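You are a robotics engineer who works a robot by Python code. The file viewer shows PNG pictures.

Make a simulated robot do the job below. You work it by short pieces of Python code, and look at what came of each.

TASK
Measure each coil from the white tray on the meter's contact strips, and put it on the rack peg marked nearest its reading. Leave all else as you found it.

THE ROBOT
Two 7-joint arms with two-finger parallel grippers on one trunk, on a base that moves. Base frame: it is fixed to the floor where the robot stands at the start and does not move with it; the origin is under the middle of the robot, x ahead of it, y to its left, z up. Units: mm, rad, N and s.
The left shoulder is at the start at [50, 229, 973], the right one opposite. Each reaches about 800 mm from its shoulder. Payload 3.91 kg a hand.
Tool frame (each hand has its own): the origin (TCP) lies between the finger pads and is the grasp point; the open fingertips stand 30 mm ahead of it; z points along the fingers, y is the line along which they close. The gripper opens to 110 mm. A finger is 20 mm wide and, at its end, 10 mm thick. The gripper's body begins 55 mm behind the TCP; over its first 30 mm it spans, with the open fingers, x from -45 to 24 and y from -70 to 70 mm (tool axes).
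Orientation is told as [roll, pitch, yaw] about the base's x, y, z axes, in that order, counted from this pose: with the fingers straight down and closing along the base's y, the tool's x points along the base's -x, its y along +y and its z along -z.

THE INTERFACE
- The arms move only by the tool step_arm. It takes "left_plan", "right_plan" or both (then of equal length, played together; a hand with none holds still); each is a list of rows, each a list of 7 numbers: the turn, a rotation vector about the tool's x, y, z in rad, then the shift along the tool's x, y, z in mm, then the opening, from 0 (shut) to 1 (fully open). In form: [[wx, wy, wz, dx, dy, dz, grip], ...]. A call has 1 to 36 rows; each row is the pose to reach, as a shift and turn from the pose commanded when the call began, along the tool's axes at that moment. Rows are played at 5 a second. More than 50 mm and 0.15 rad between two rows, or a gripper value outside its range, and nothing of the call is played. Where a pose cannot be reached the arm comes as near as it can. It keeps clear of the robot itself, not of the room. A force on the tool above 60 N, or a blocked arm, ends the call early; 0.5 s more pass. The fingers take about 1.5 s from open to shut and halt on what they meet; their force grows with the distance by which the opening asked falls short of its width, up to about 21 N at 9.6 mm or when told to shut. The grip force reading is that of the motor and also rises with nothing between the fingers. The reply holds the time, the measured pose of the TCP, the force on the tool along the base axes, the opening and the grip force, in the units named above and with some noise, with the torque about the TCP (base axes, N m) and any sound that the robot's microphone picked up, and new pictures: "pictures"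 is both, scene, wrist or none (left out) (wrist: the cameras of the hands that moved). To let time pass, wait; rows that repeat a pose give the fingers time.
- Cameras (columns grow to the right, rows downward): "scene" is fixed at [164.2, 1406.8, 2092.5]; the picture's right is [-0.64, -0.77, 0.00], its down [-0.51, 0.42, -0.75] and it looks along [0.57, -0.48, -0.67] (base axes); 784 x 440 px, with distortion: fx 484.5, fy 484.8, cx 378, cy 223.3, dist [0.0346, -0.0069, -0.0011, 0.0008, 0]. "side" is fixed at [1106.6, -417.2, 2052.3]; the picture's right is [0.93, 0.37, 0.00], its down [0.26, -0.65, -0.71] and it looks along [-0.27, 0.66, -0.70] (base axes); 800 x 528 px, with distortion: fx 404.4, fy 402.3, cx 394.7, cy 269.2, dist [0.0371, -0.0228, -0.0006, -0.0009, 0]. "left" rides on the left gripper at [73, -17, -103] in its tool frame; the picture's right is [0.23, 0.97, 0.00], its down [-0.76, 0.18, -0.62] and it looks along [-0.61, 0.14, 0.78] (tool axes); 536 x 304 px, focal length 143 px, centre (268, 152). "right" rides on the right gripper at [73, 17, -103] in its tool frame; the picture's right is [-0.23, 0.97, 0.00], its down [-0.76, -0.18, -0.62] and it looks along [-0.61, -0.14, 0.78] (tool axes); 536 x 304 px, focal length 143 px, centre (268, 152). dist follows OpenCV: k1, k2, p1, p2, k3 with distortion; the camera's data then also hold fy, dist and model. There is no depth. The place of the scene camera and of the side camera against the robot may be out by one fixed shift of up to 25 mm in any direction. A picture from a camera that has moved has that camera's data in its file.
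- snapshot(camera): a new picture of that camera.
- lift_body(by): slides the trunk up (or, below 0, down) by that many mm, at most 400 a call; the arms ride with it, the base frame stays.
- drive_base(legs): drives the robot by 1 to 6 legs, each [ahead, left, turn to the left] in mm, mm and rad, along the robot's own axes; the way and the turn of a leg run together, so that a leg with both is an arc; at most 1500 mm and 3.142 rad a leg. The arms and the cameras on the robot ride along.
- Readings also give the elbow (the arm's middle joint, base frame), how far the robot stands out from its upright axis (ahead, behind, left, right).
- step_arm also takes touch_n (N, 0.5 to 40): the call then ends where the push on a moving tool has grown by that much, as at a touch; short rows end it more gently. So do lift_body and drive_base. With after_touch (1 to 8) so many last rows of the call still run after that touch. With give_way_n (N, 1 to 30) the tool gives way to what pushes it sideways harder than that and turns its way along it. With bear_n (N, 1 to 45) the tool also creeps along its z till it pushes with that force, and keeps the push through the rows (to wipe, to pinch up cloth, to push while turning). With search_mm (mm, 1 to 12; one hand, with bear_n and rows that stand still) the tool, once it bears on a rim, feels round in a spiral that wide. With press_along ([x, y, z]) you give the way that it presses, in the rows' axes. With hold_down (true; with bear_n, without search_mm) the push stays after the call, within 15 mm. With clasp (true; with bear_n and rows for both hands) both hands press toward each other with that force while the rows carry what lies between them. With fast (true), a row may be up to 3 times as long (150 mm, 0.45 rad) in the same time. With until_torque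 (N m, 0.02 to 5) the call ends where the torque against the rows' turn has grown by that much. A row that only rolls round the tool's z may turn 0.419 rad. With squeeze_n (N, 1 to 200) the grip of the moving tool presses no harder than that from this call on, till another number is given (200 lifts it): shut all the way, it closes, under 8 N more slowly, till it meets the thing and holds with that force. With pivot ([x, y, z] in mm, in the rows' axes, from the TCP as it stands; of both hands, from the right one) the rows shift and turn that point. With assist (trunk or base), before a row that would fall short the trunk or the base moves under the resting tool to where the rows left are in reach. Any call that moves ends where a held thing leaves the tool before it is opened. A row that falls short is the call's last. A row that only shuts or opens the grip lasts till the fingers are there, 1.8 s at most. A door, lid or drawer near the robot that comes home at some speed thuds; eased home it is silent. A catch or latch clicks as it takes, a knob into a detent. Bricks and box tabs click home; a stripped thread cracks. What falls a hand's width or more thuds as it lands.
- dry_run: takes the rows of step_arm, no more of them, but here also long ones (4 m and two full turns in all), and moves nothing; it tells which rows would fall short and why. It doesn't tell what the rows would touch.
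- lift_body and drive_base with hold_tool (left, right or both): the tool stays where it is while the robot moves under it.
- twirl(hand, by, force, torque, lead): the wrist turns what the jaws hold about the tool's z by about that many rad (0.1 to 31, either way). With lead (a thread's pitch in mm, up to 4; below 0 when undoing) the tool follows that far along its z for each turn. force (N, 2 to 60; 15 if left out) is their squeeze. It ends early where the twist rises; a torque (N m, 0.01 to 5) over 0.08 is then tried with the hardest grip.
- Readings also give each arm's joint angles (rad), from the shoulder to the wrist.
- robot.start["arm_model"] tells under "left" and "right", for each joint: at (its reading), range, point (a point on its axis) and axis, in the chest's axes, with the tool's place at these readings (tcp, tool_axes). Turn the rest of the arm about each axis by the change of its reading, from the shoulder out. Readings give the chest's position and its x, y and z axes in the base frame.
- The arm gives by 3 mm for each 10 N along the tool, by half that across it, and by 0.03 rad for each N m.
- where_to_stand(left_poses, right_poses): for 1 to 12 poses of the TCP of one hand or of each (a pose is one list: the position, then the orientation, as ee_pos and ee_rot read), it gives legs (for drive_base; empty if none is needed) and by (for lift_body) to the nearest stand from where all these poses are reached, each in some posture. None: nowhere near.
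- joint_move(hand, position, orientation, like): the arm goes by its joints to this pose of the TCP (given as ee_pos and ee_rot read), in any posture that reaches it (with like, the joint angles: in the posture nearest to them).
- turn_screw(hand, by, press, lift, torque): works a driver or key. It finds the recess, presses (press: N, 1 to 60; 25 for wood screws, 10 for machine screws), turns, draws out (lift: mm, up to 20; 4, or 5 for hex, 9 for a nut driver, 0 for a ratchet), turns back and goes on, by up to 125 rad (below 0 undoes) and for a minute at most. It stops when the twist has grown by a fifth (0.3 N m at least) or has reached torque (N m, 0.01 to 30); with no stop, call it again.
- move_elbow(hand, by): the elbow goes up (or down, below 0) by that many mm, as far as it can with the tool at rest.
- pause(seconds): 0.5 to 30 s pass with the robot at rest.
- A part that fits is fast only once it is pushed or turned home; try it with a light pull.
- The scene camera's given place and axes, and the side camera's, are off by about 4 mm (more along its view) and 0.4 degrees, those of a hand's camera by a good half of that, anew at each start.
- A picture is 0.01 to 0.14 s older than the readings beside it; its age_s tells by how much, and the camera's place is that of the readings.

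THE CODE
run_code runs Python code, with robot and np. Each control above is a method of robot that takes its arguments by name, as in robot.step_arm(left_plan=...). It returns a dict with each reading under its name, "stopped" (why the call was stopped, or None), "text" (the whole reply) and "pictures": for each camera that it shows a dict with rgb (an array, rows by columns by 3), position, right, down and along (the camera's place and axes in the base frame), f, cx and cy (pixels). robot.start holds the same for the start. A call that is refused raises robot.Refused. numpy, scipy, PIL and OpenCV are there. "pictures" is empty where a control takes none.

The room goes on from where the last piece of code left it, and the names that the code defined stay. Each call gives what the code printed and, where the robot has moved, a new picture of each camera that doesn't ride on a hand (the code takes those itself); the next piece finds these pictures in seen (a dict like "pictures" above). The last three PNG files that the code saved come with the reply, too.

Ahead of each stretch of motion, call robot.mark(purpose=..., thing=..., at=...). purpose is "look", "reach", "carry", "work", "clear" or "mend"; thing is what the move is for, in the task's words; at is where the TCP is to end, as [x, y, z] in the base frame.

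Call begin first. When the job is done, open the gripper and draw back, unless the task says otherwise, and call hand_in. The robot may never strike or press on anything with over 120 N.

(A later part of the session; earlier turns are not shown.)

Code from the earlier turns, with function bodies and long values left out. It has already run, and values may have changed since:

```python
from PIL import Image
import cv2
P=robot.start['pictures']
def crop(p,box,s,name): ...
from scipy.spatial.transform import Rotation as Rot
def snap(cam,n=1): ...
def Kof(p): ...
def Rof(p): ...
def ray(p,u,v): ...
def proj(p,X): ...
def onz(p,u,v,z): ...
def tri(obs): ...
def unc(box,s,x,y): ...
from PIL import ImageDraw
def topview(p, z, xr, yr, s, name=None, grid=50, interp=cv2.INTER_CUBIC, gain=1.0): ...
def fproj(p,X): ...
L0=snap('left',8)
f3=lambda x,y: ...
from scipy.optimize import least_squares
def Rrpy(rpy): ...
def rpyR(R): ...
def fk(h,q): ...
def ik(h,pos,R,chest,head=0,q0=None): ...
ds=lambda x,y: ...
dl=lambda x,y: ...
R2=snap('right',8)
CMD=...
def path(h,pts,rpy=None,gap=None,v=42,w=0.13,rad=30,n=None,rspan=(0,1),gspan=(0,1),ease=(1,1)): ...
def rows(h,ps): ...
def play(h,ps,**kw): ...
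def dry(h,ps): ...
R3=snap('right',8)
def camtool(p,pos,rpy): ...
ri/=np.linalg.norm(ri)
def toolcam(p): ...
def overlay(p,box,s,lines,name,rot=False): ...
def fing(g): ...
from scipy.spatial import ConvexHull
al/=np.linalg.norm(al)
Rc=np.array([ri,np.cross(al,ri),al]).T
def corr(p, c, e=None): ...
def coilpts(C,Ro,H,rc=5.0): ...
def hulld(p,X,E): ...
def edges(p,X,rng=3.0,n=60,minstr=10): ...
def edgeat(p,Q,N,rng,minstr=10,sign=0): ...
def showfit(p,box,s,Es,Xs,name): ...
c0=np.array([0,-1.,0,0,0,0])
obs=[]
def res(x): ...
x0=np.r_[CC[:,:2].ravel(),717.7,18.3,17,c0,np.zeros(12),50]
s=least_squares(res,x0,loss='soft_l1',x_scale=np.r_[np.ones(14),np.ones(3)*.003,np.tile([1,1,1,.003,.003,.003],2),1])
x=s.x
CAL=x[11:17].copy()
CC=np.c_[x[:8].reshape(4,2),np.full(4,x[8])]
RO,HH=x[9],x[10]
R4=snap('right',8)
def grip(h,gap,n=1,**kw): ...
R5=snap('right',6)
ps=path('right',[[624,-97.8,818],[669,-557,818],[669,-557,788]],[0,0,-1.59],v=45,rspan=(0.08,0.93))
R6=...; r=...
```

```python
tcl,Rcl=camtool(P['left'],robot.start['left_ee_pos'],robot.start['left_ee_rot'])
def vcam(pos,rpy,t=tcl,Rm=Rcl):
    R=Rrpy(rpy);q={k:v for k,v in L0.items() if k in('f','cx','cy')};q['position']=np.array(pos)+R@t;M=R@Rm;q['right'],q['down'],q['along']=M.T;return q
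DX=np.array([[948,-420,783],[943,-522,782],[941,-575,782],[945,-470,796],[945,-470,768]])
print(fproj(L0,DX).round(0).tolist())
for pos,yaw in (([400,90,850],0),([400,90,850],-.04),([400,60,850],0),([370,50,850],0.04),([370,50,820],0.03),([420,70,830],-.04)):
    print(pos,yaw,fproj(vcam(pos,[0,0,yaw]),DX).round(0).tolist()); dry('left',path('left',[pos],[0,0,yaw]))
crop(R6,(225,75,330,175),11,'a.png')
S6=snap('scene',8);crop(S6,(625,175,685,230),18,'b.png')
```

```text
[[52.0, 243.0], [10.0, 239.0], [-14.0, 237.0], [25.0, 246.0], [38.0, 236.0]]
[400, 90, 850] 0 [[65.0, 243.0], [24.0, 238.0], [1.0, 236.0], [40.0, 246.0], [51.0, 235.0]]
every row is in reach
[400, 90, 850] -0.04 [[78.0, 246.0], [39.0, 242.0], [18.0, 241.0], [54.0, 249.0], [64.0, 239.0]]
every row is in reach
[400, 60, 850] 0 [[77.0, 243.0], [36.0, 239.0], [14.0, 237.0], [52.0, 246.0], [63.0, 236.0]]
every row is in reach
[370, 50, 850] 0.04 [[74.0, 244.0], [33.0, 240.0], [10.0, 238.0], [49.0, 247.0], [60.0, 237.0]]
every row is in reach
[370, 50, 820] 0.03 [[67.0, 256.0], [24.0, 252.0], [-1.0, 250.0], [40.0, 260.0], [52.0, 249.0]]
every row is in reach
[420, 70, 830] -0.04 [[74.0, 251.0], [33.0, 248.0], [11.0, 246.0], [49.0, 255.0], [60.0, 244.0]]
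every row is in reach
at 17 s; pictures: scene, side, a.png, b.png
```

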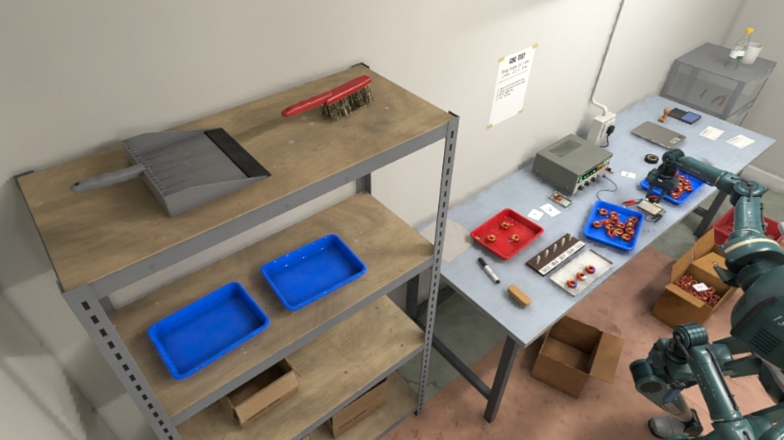

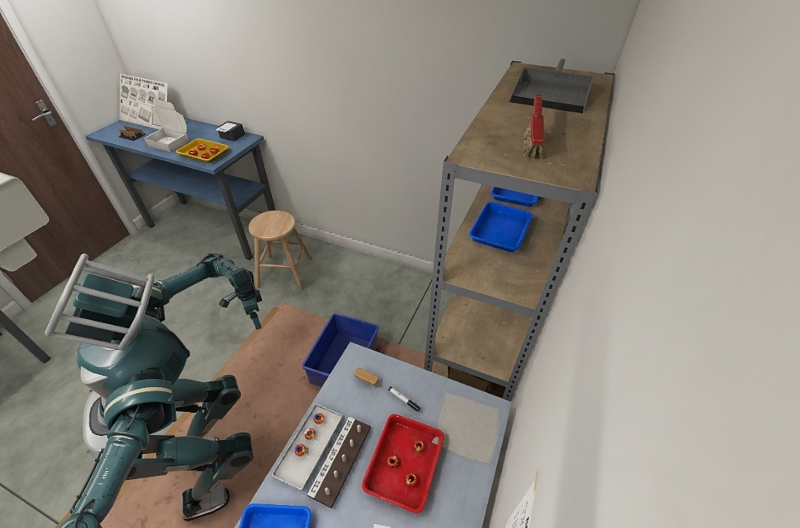

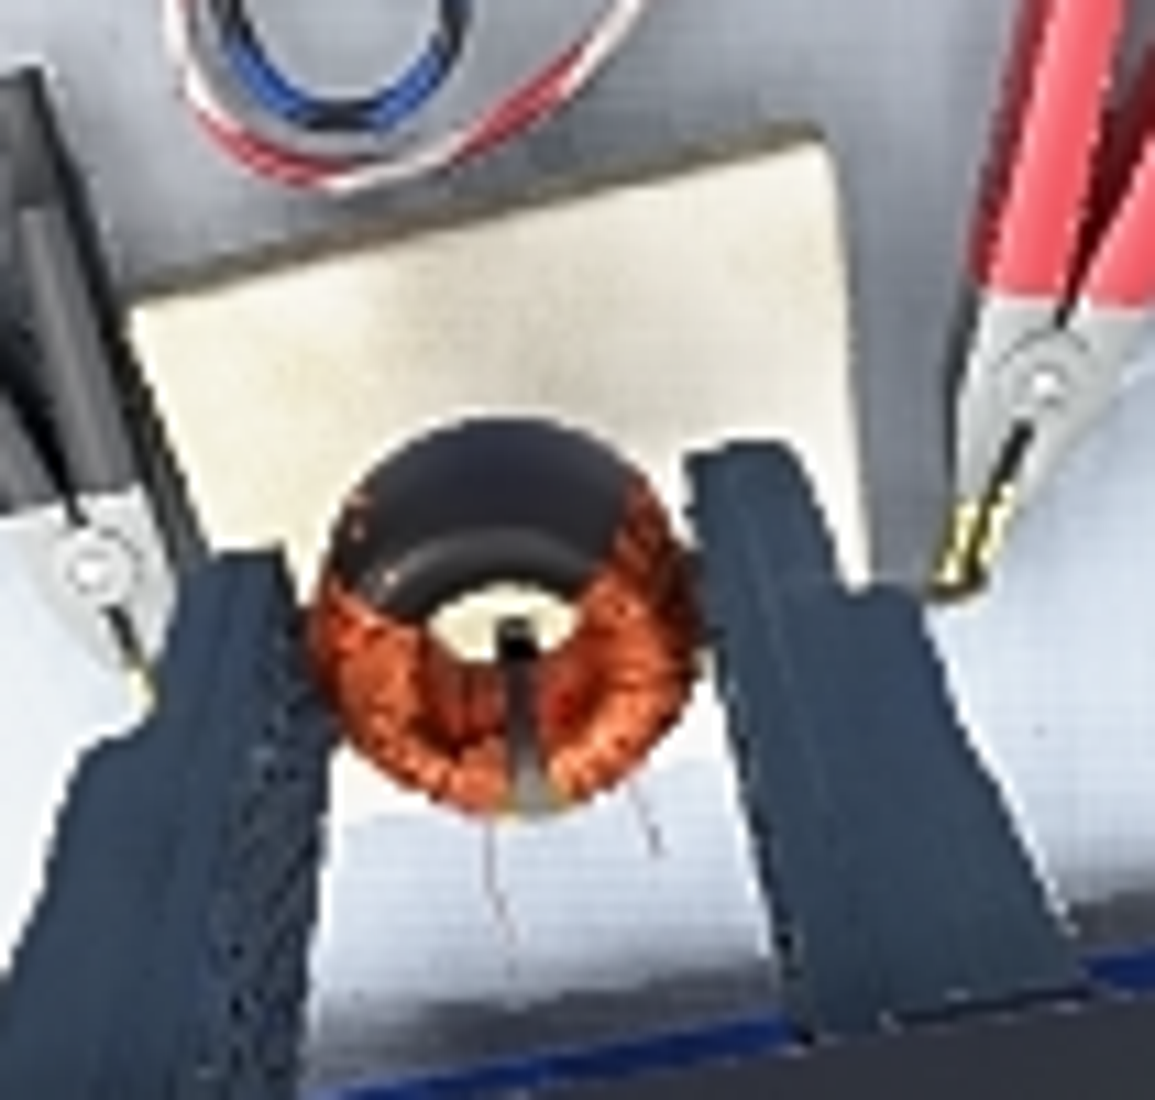

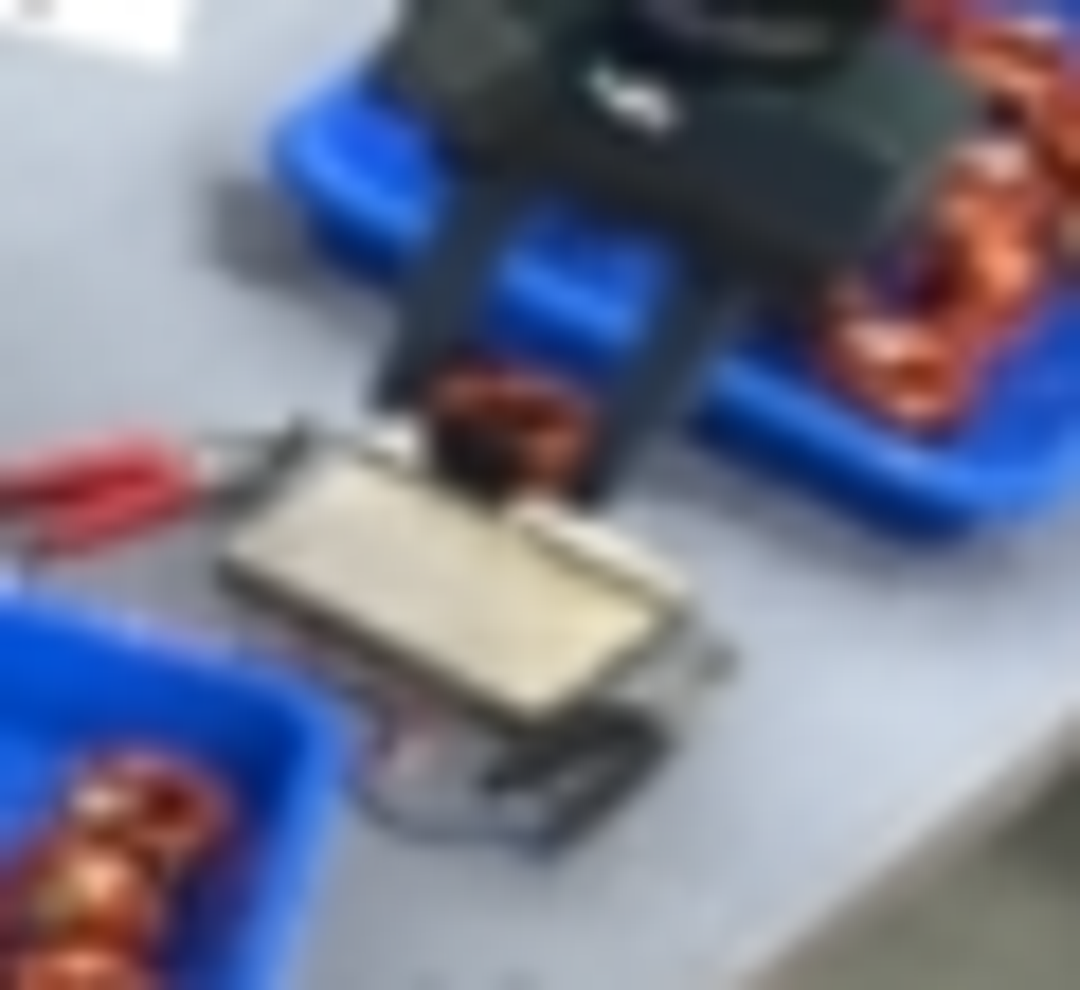

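```python
robot.mark(purpose="look",thing="the meter's display",at=[400,70,830])
ps=path('left',[[400,70,830]],[0,0,-0.015])
r=play('left',ps)
print(r['right_ee_pos'],r['right_ee_rot'])
L3=snap('left',8)
crop(L3,(0,0,536,304),3,'a.png')
def disp(p,name,s=7,yr=(-600,-385),zr=(750,815)):
    H=int((zr[1]-zr[0])*s);W=int((yr[1]-yr[0])*s)
    Z,Y=np.meshgrid(zr[1]-(np.arange(H)+.5)/s,yr[1]-(np.arange(W)+.5)/s,indexing='ij')
    X=946+0.02*(Y+470)
    uv=fproj(p,np.stack([X,Y,Z],-1).reshape(-1,3)).reshape(H,W,2).astype(np.float32)
    im=cv2.remap(p['rgbf'].astype(np.float32),uv[...,0],uv[...,1],cv2.INTER_LANCZOS4)
    im=np.clip(im,0,255).astype(np.uint8)
    if name: Image.fromarray(im).save(name)
    return im
disp(L3,'b.png');
```

```text
cmd [400.  70. 830.] | ee_pos=[400.8, 69.4, 831.5] ee_rot=[0.005, 0.002, -0.014] contact_force=[0.1, 0.1, 0.2] torque=[-0.02, 0.02, 0.0] finger_gap=110.0 gripper_force=0.0 joint angles=[1.6, -0.239, -1.445, 1.44, 1.583, -1.696, 0.826] chest [57.9, -73.0, 973.9] t 19.2
["left joints allow a turn about the tool's z of: [3.665, -2.094]"]
[669.9, -557.6, 787.5] [-0.005, -0.003, -1.592]
at 19 s; pictures: scene, side, a.png, b.png
```

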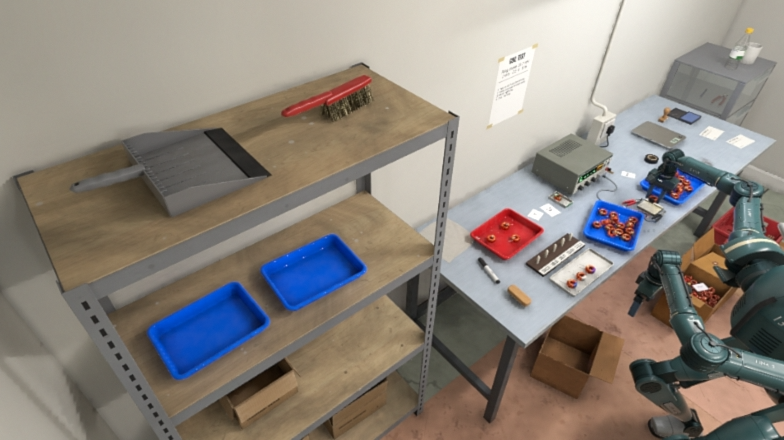

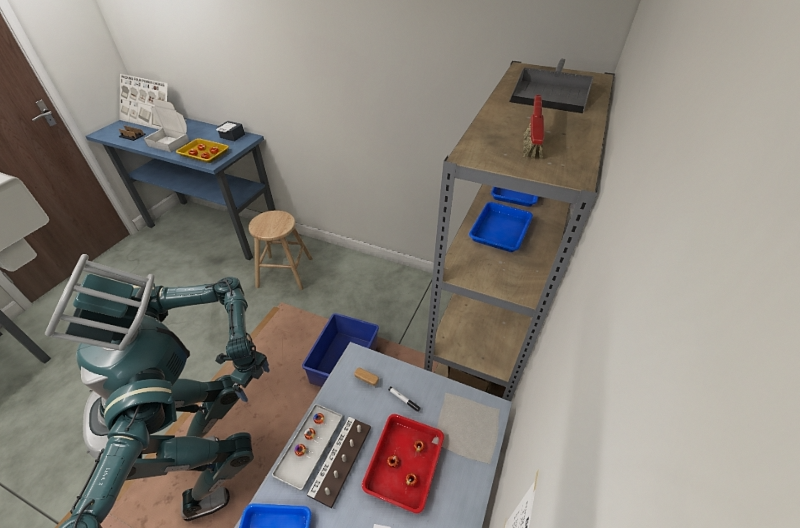

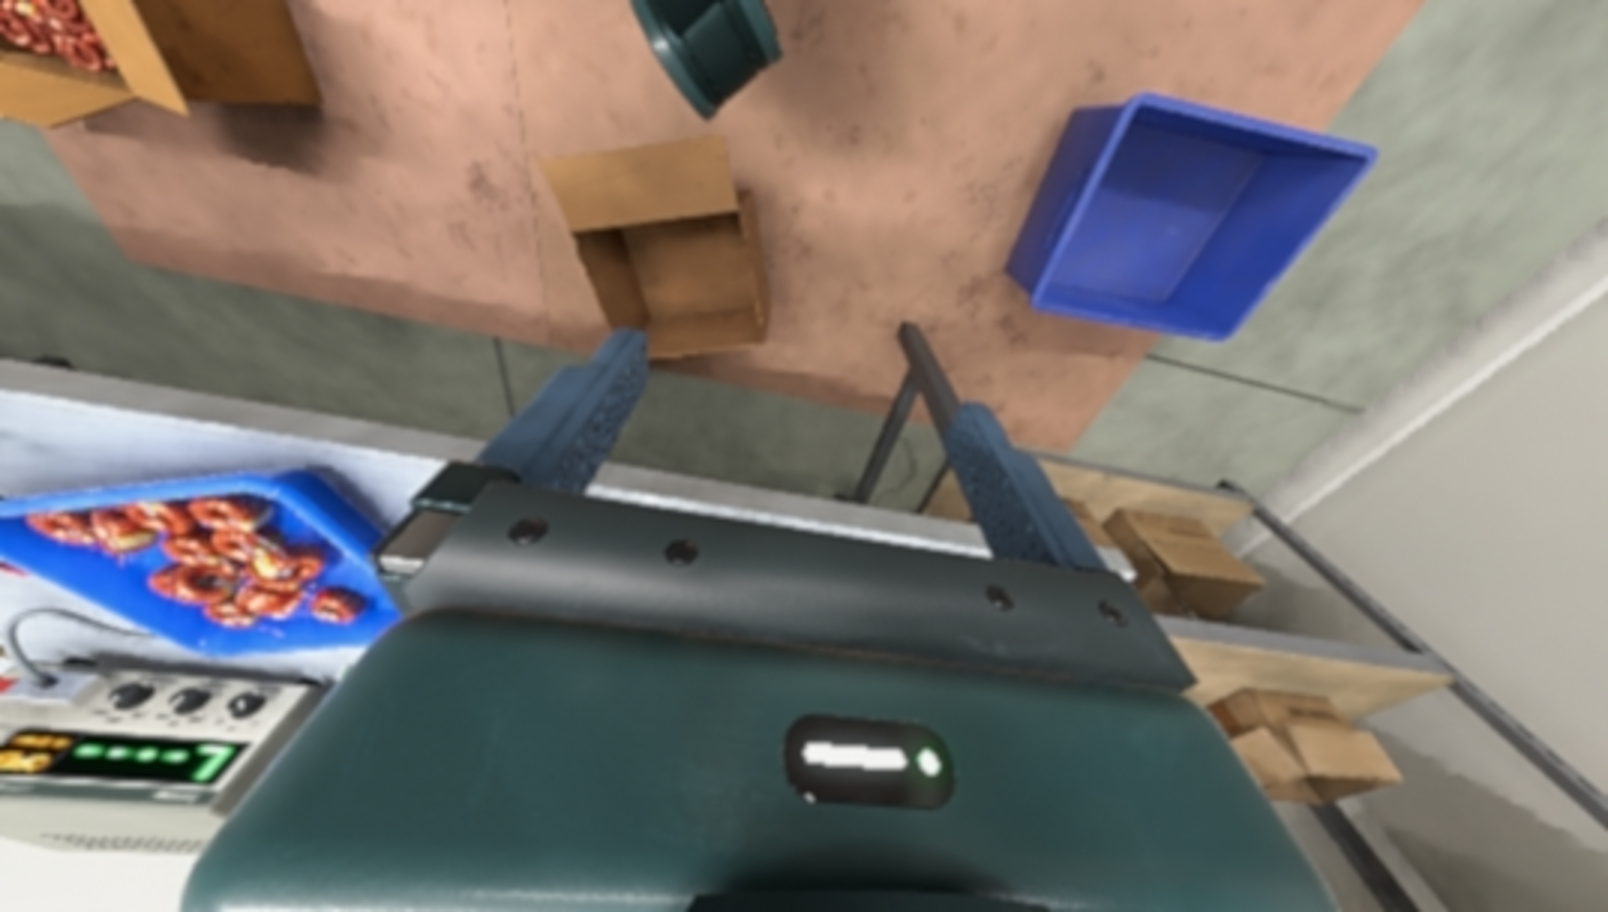

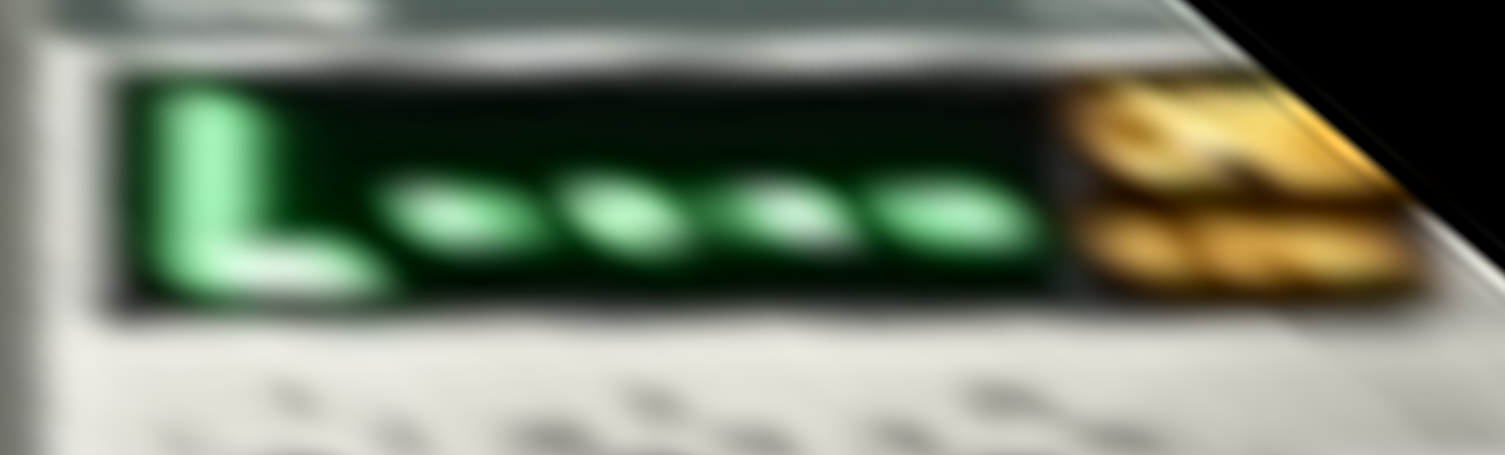

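```python
robot.mark(purpose="work",thing="black-marked coil's leads onto the meter's contact strips",at=[669.5,-560,748])
Rj=Rrpy([0,0,-1.583])
ps=[[np.array([669.3,y,z]),Rj,0] for y,z in ((-557.5,784),(-558,779),(-559,774),(-560,769),(-560,764),(-560,760),(-560,757),(-560,754.5),(-560,753),(-560,752))]
r=play('right',ps,touch_n=2.5)
R7=snap('right',8);L4=snap('left',4)
crop(R7,(215,65,340,175),10,'a.png');topview(corr(R7,CAL),714,(600,750),(-640,-500),7,'b.png',grid=10);disp(L4,'c.png',s=4);
```

```text
cmd [ 669.3 -560.   752. ] | ee_pos=[669.1, -558.6, 752.6] ee_rot=[0.002, 0.003, -1.585] contact_force=[-0.4, -0.4, -0.6] torque=[0.04, -0.04, -0.02] finger_gap=35.8 gripper_force=12.1 joint angles=[1.395, 2.066, -1.689, 1.016, -1.347, 1.384, -1.796] chest [57.9, -72.9, 973.8] t 21.4
["right joints allow a turn about the tool's z of: [4.887, -1.222]"]
at 21 s; pictures: scene, side, a.png, b.png, c.png
```

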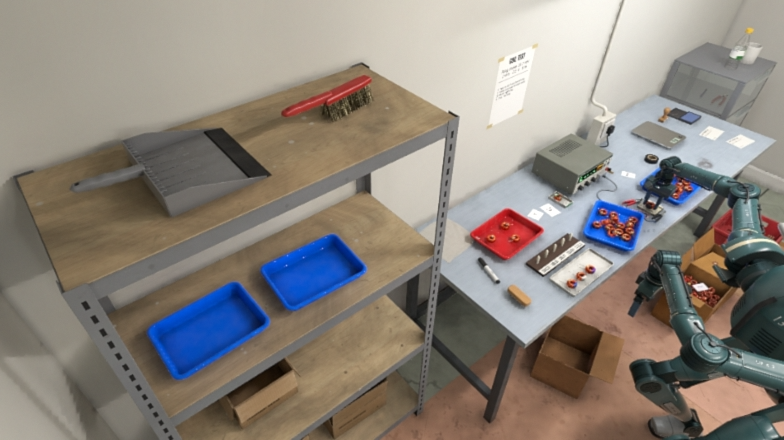

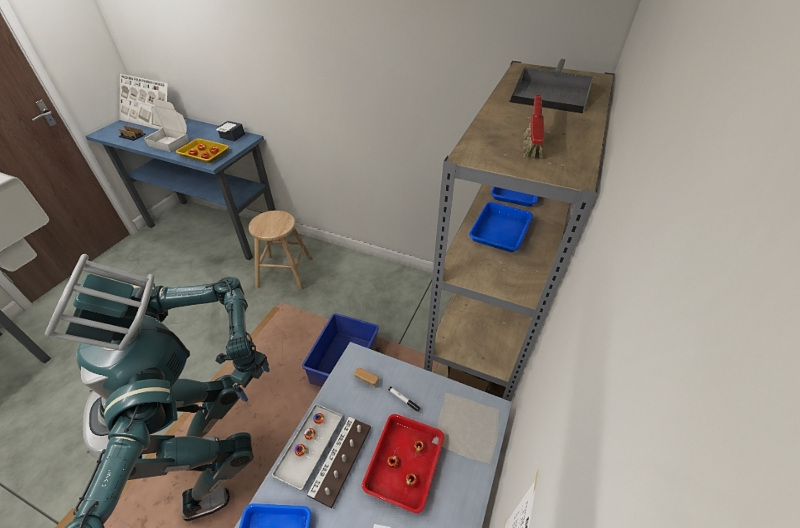

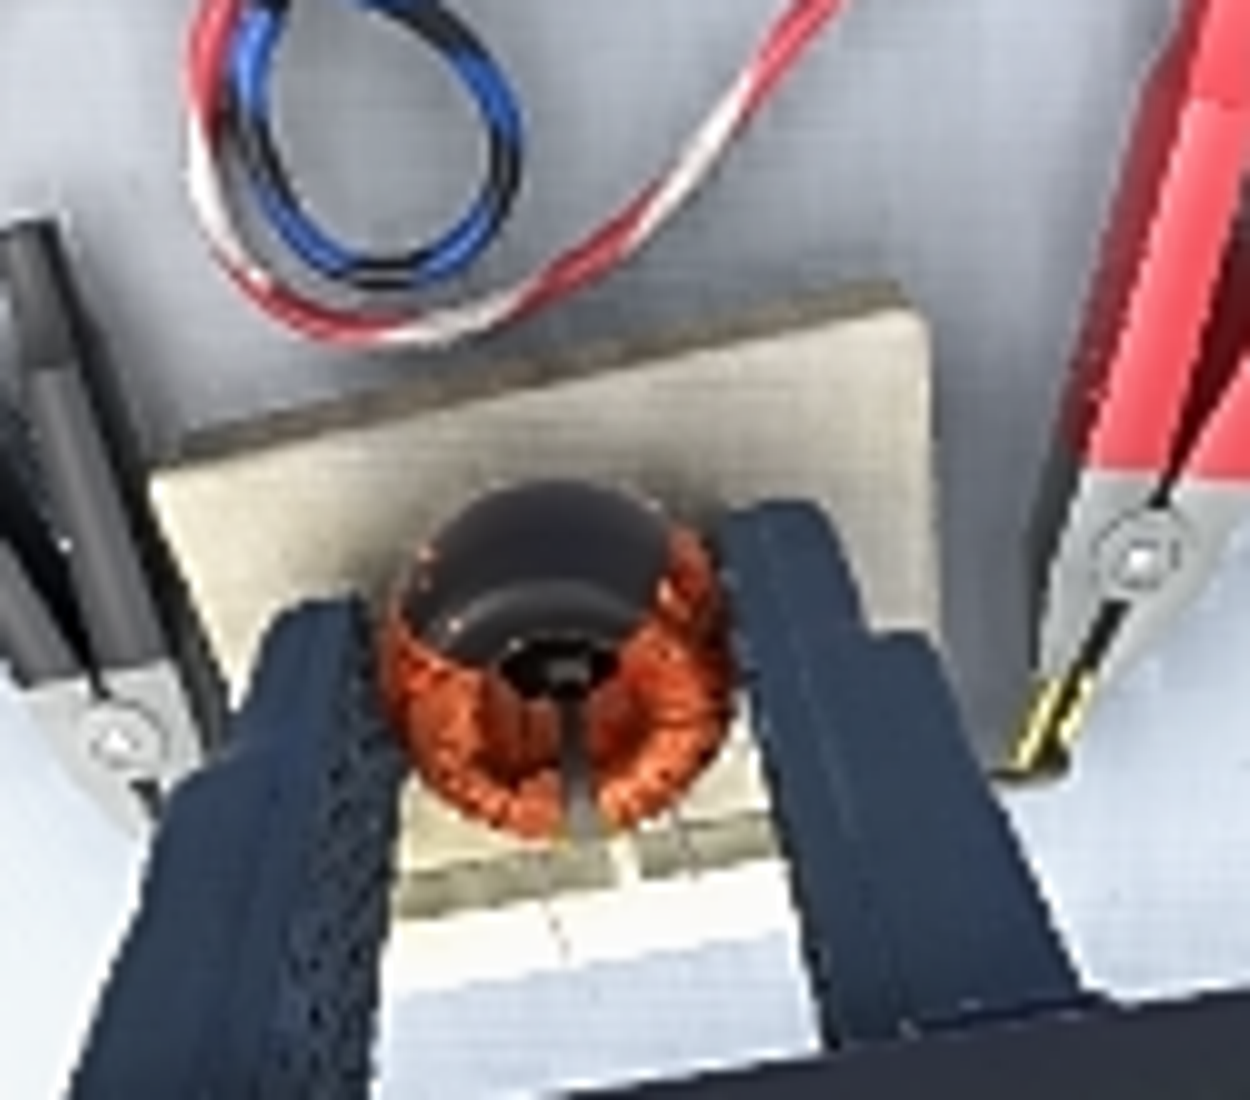

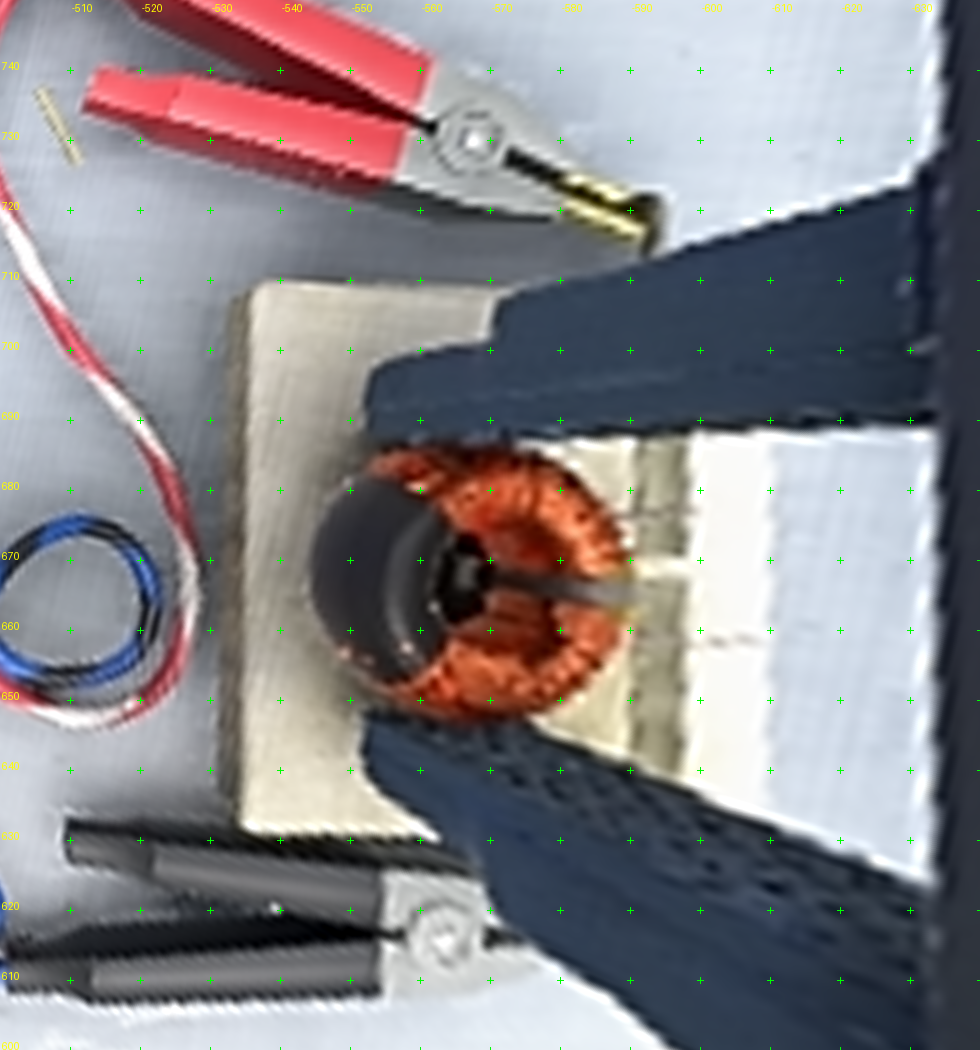

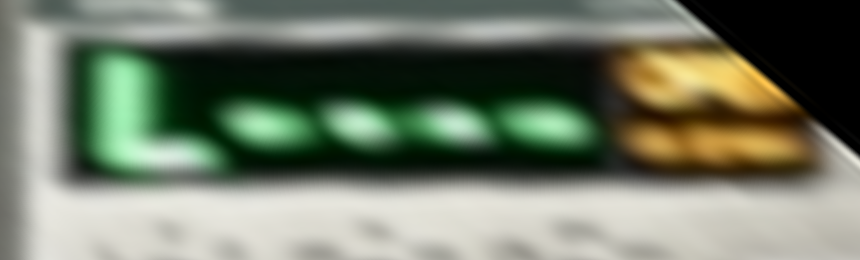

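```python
ps=[[np.array([669.6,-560.5,z]),Rj,0] for z in np.arange(751.3,742.9,-0.7)]
r=play('right',ps,touch_n=2.0)
def dispseq(n,name):
    ims=[];ps_=[]
    for i in range(n):
        p=snap('left',1);ps_.append(p)
        raw=np.array(Image.fromarray(p['rgb']).crop((0,238,90,268)).rotate(180).resize((585,195),Image.LANCZOS))
        ims.append(np.hstack([disp(p,None,s=3),raw]))
    Image.fromarray(np.vstack(ims)).save(name);return ps_
DS=dispseq(6,'c.png')
R8=snap('right',6)
crop(R8,(215,65,340,175),10,'a.png');topview(corr(R8,CAL),714,(600,750),(-640,-500),7,'b.png',grid=10)
```

```text
clock: 23.3
left_ee_pos: [400.7, 69.9, 831.6]
left_ee_rot: [0.003, 0.0, -0.013]
left_contact_force: [0.6, -0.7, 0.8]
left_torque: [0.02, -0.04, 0.04]
left_finger_gap: 110.0
left_gripper_force: 0.1
left_joint angles: [1.6, -0.236, -1.445, 1.442, 1.581, -1.695, 0.827]
left_elbow: [183.9, 277.5, 984.8]
right_ee_pos: [669.9, -558.4, 748.0]
right_ee_rot: [0.002, 0.003, -1.585]
right_contact_force: [-0.2, -0.5, -1.0]
right_torque: [0.02, 0.0, 0.02]
right_finger_gap: 35.8
right_gripper_force: 12.6
right_joint angles: [1.398, 2.061, -1.698, 1.007, -1.344, 1.379, -1.799]
right_elbow: [388.8, -472.0, 992.2]
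right joints allow a turn about the tool's z of: [4.887, -1.222]
trunk travel left (down, up): [-193.0, 310.0]
robot x, y, heading: [55.5, -69.5, 0.838]
stands out: [399.0, 295.0, 295.0, 839.0]
chest position: [57.9, -72.9, 973.8]
chest axes: [[0.6669, 0.7452, 0.0], [-0.7452, 0.6669, 0.0], [0.0, 0.0, 1.0]]
stops so far: 1
stopped in row 7 (right hand): the force on the tool changed by as much as was asked; the commanded pose now lies on the row's line, as far along as the tool got
at 23 s; pictures: scene, side, c.png, a.png, b.png
```

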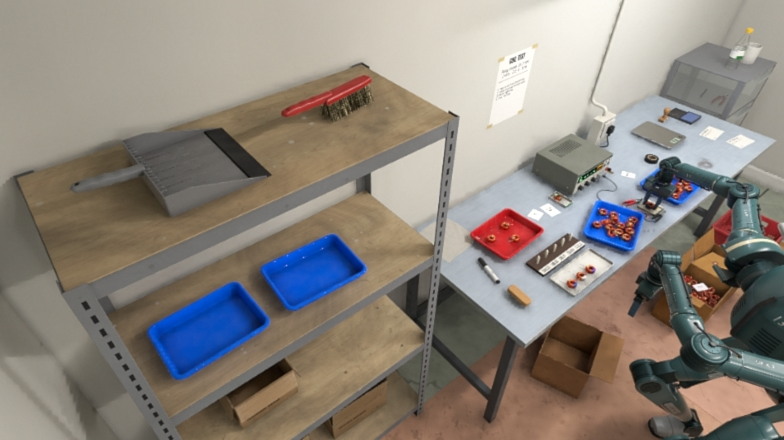

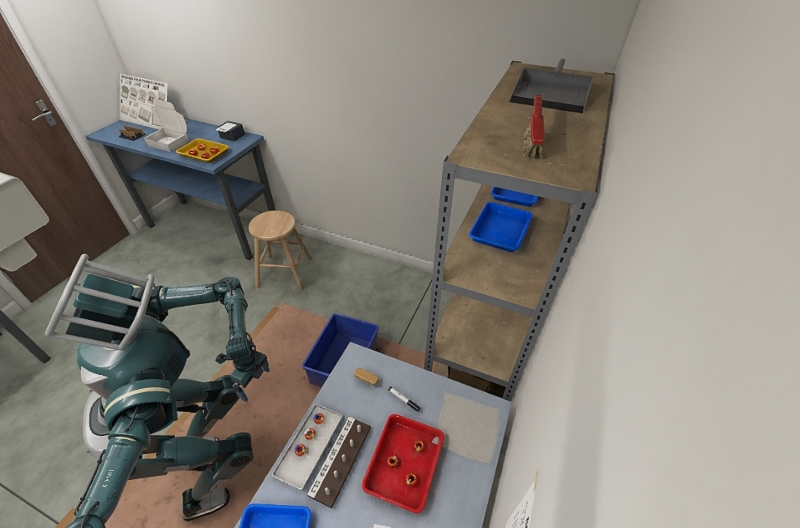

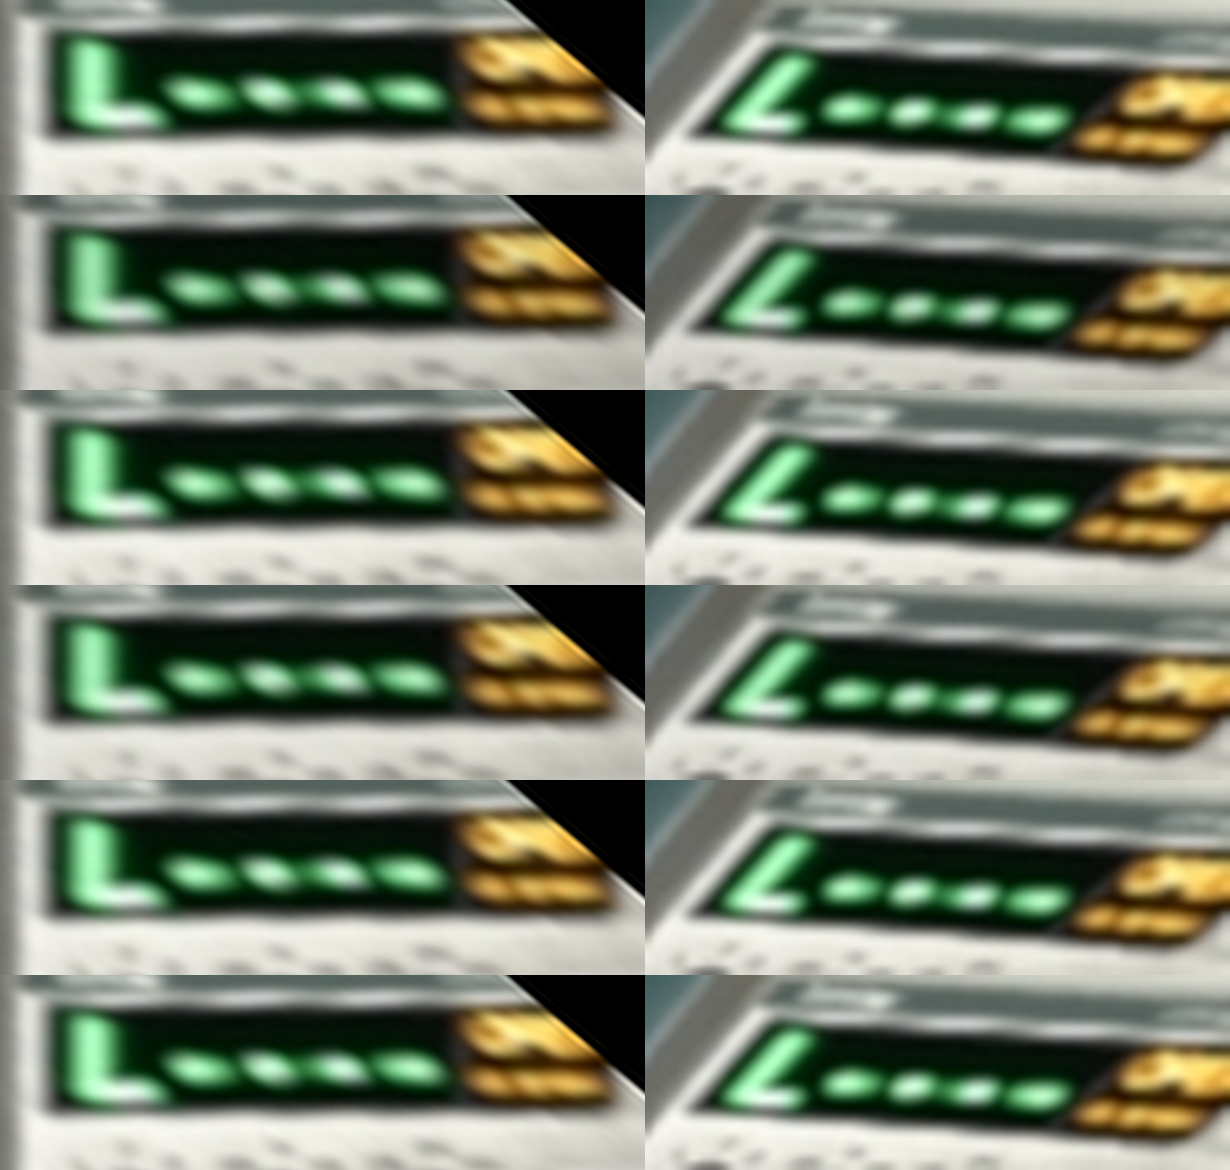

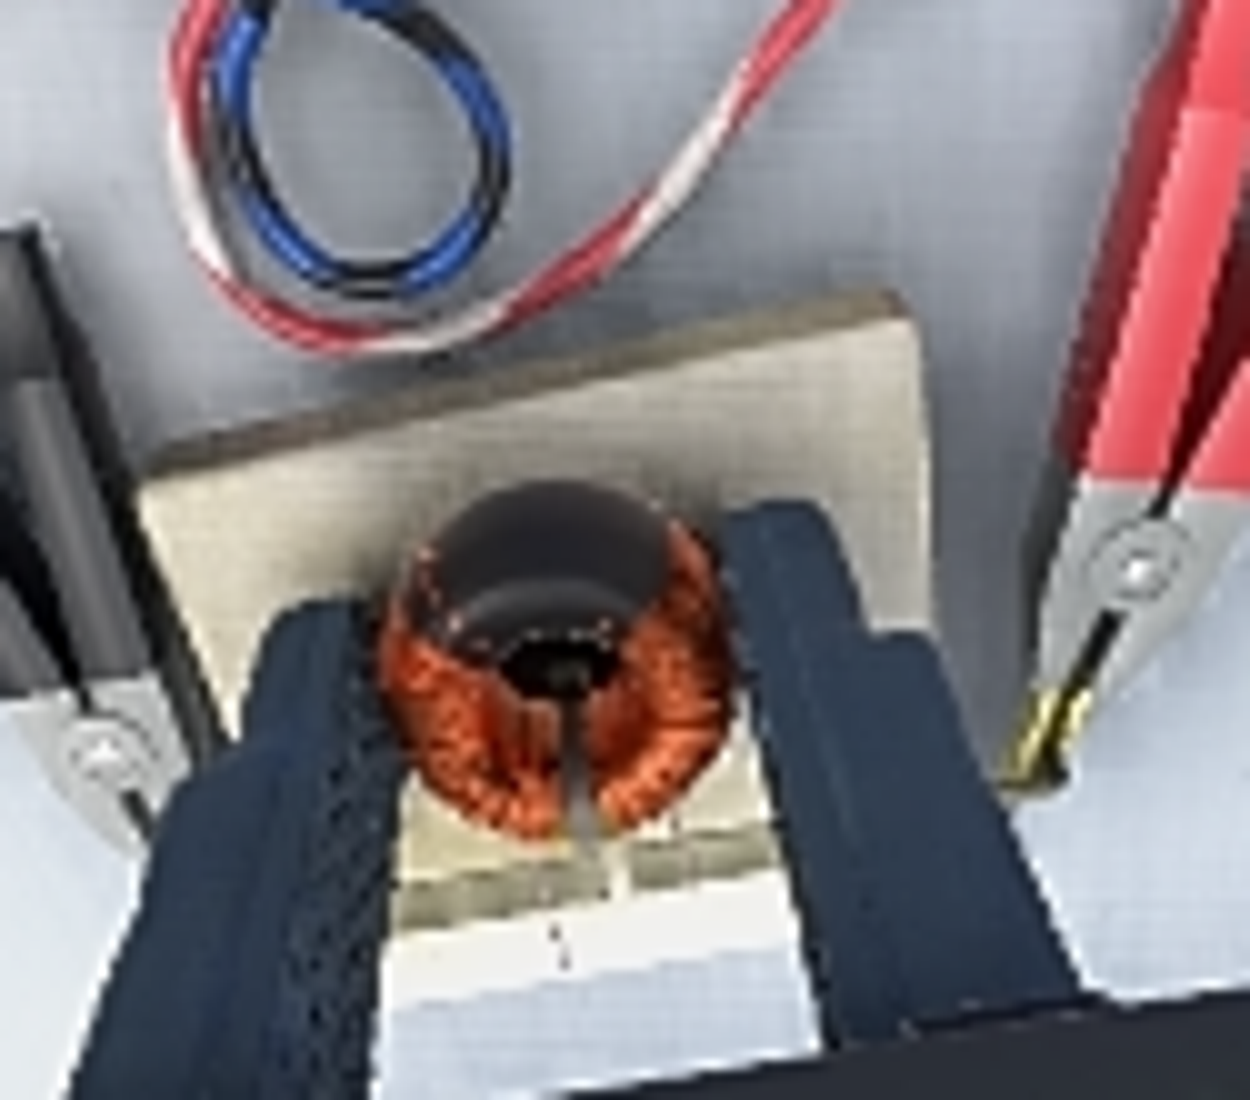

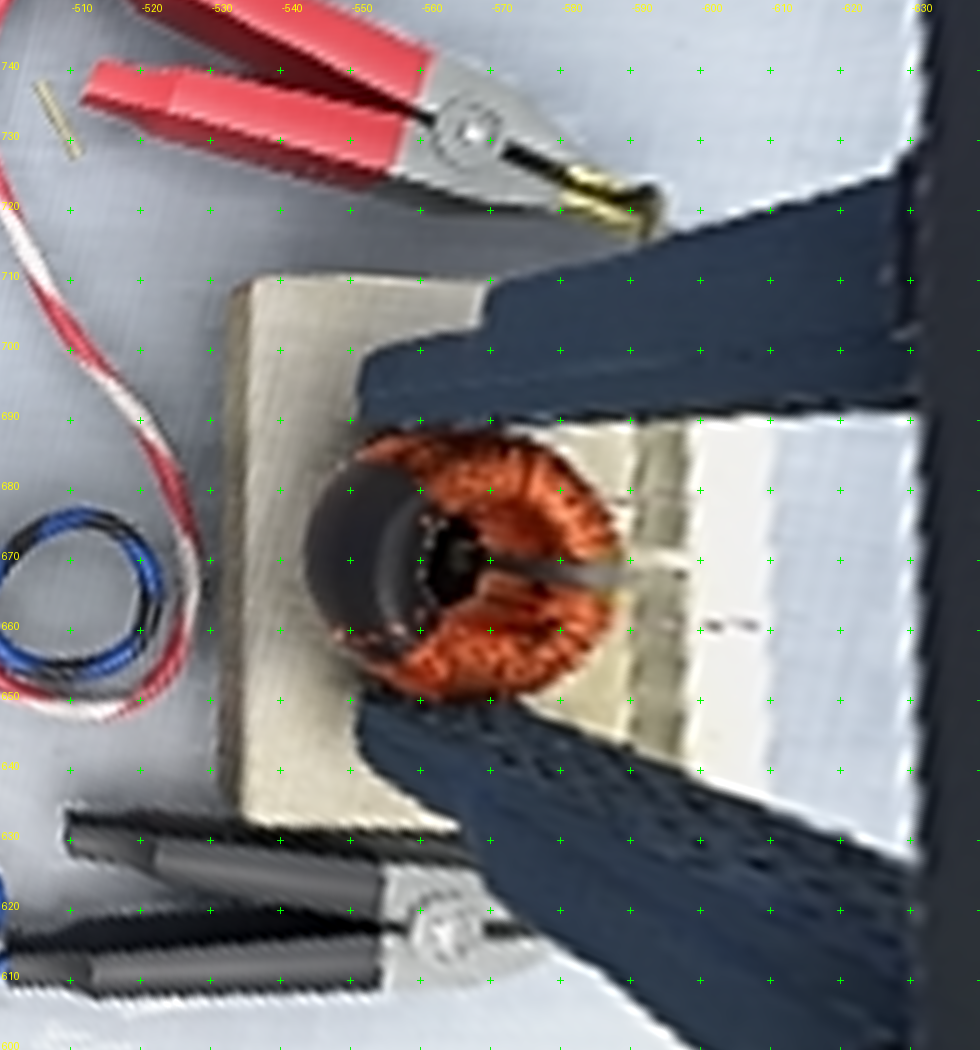

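```python
CMD['right']=[np.array([669.6,-560.5,748.0]),Rj,0]
ps=[[np.array([669.6,-560.5,z]),Rj,0] for z in np.arange(747.3,740.9,-0.7)]
r=play('right',ps,touch_n=3.0)
if r['stopped']: CMD['right']=[np.array([669.6,-560.5,r['right_ee_pos'][2]]),Rj,0]
DS=dispseq(2,'c.png')
R8=snap('right',6)
crop(R8,(215,65,340,175),10,'a.png')
```

```text
clock: 24.5
left_ee_pos: [400.7, 69.8, 831.6]
left_ee_rot: [0.003, 0.0, -0.013]
left_contact_force: [-0.1, -0.6, 0.7]
left_torque: [0.01, 0.03, -0.01]
left_finger_gap: 110.0
left_gripper_force: 0.1
left_joint angles: [1.6, -0.236, -1.445, 1.442, 1.581, -1.695, 0.827]
left_elbow: [183.9, 277.5, 984.8]
right_ee_pos: [669.8, -558.6, 747.7]
right_ee_rot: [0.002, 0.003, -1.585]
right_contact_force: [0.7, -0.8, 0.0]
right_torque: [0.01, -0.01, 0.0]
right_finger_gap: 35.8
right_gripper_force: 12.4
right_joint angles: [1.396, 2.061, -1.7, 1.007, -1.344, 1.377, -1.799]
right_elbow: [388.8, -472.0, 992.2]
right joints allow a turn about the tool's z of: [4.887, -1.222]
trunk travel left (down, up): [-193.0, 310.0]
robot x, y, heading: [55.5, -69.5, 0.838]
stands out: [399.0, 295.0, 295.0, 839.0]
chest position: [57.8, -72.9, 973.8]
chest axes: [[0.6669, 0.7451, 0.0], [-0.7451, 0.6669, 0.0], [0.0, 0.0, 1.0]]
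stops so far: 1
stopped in row 3 (right hand): the force on the tool changed by as much as was asked; the commanded pose now lies on the row's line, as far along as the tool got
at 24 s; pictures: scene, side, c.png, a.png
```

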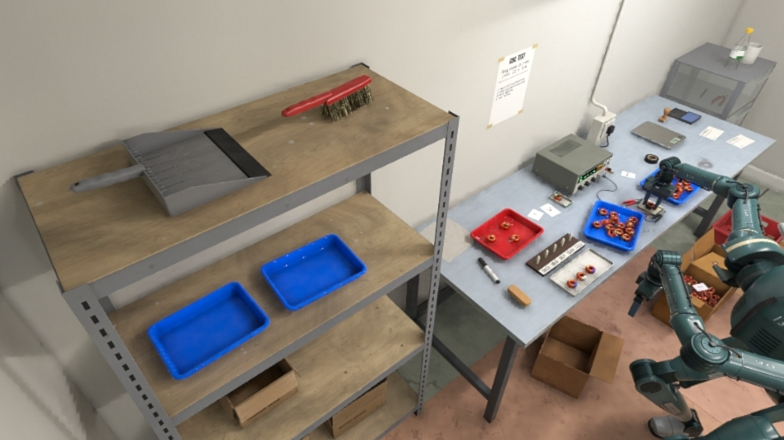

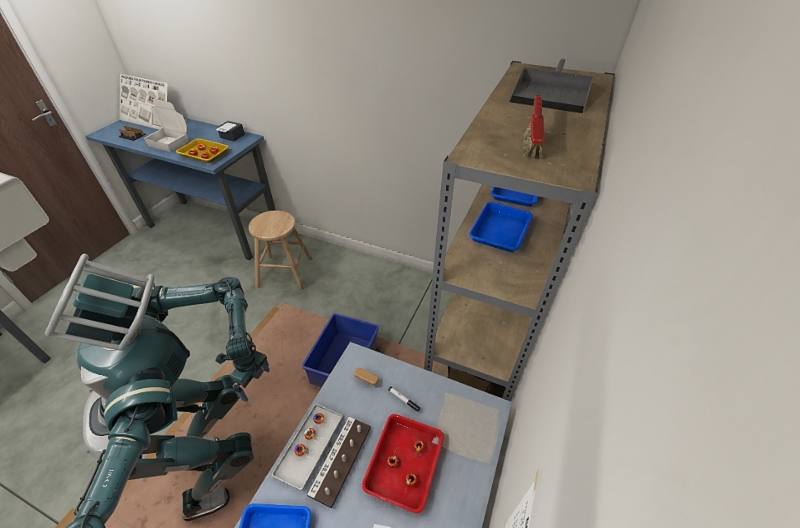

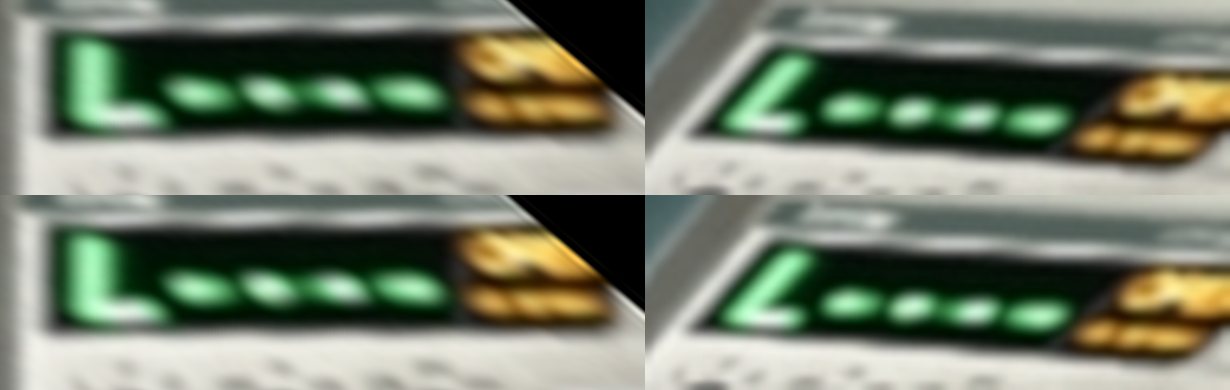

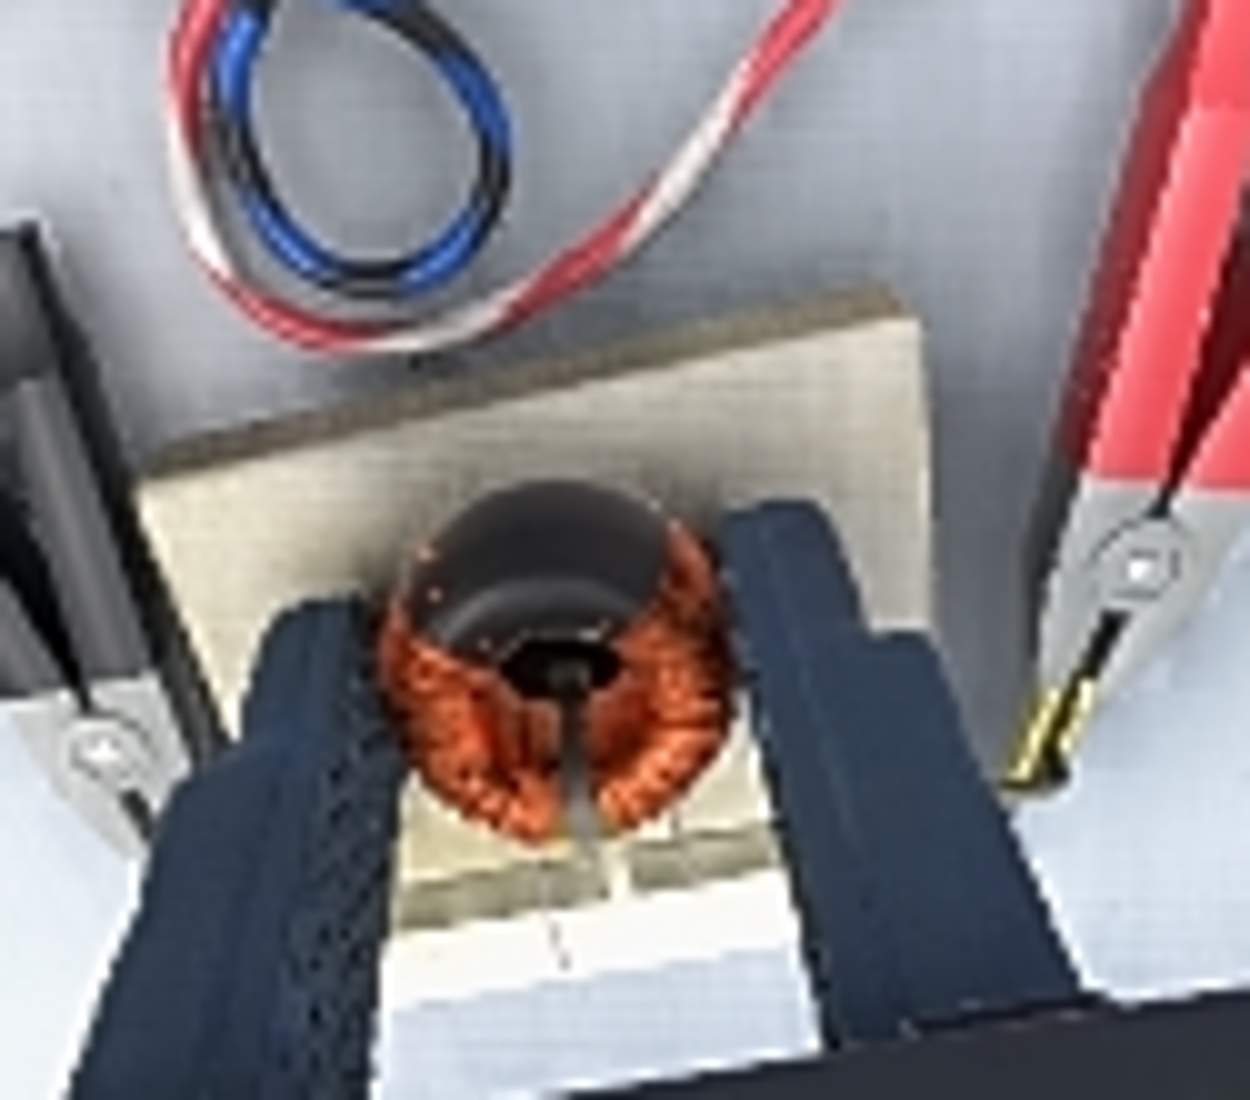

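```python
ps=[[np.array([669.6,-560.5,z]),Rj,0] for z in (747.2,746.7,746.7,746.7,746.7,746.7)]
r=play('right',ps)
DS=dispseq(2,'c.png')
R9=snap('right',6)
crop(R9,(215,65,340,175),10,'a.png')
```

```text
cmd [ 669.6 -560.5  746.7] | ee_pos=[669.8, -558.5, 747.6] ee_rot=[0.002, 0.003, -1.585] contact_force=[0.4, 0.5, 2.6] torque=[-0.07, 0.05, 0.02] finger_gap=35.8 gripper_force=12.1 joint angles=[1.396, 2.059, -1.702, 1.007, -1.344, 1.377, -1.799] chest [57.7, -72.8, 973.9] t 25.7
["right joints allow a turn about the tool's z of: [4.887, -1.222]"]
at 26 s; pictures: scene, side, c.png, a.png
```

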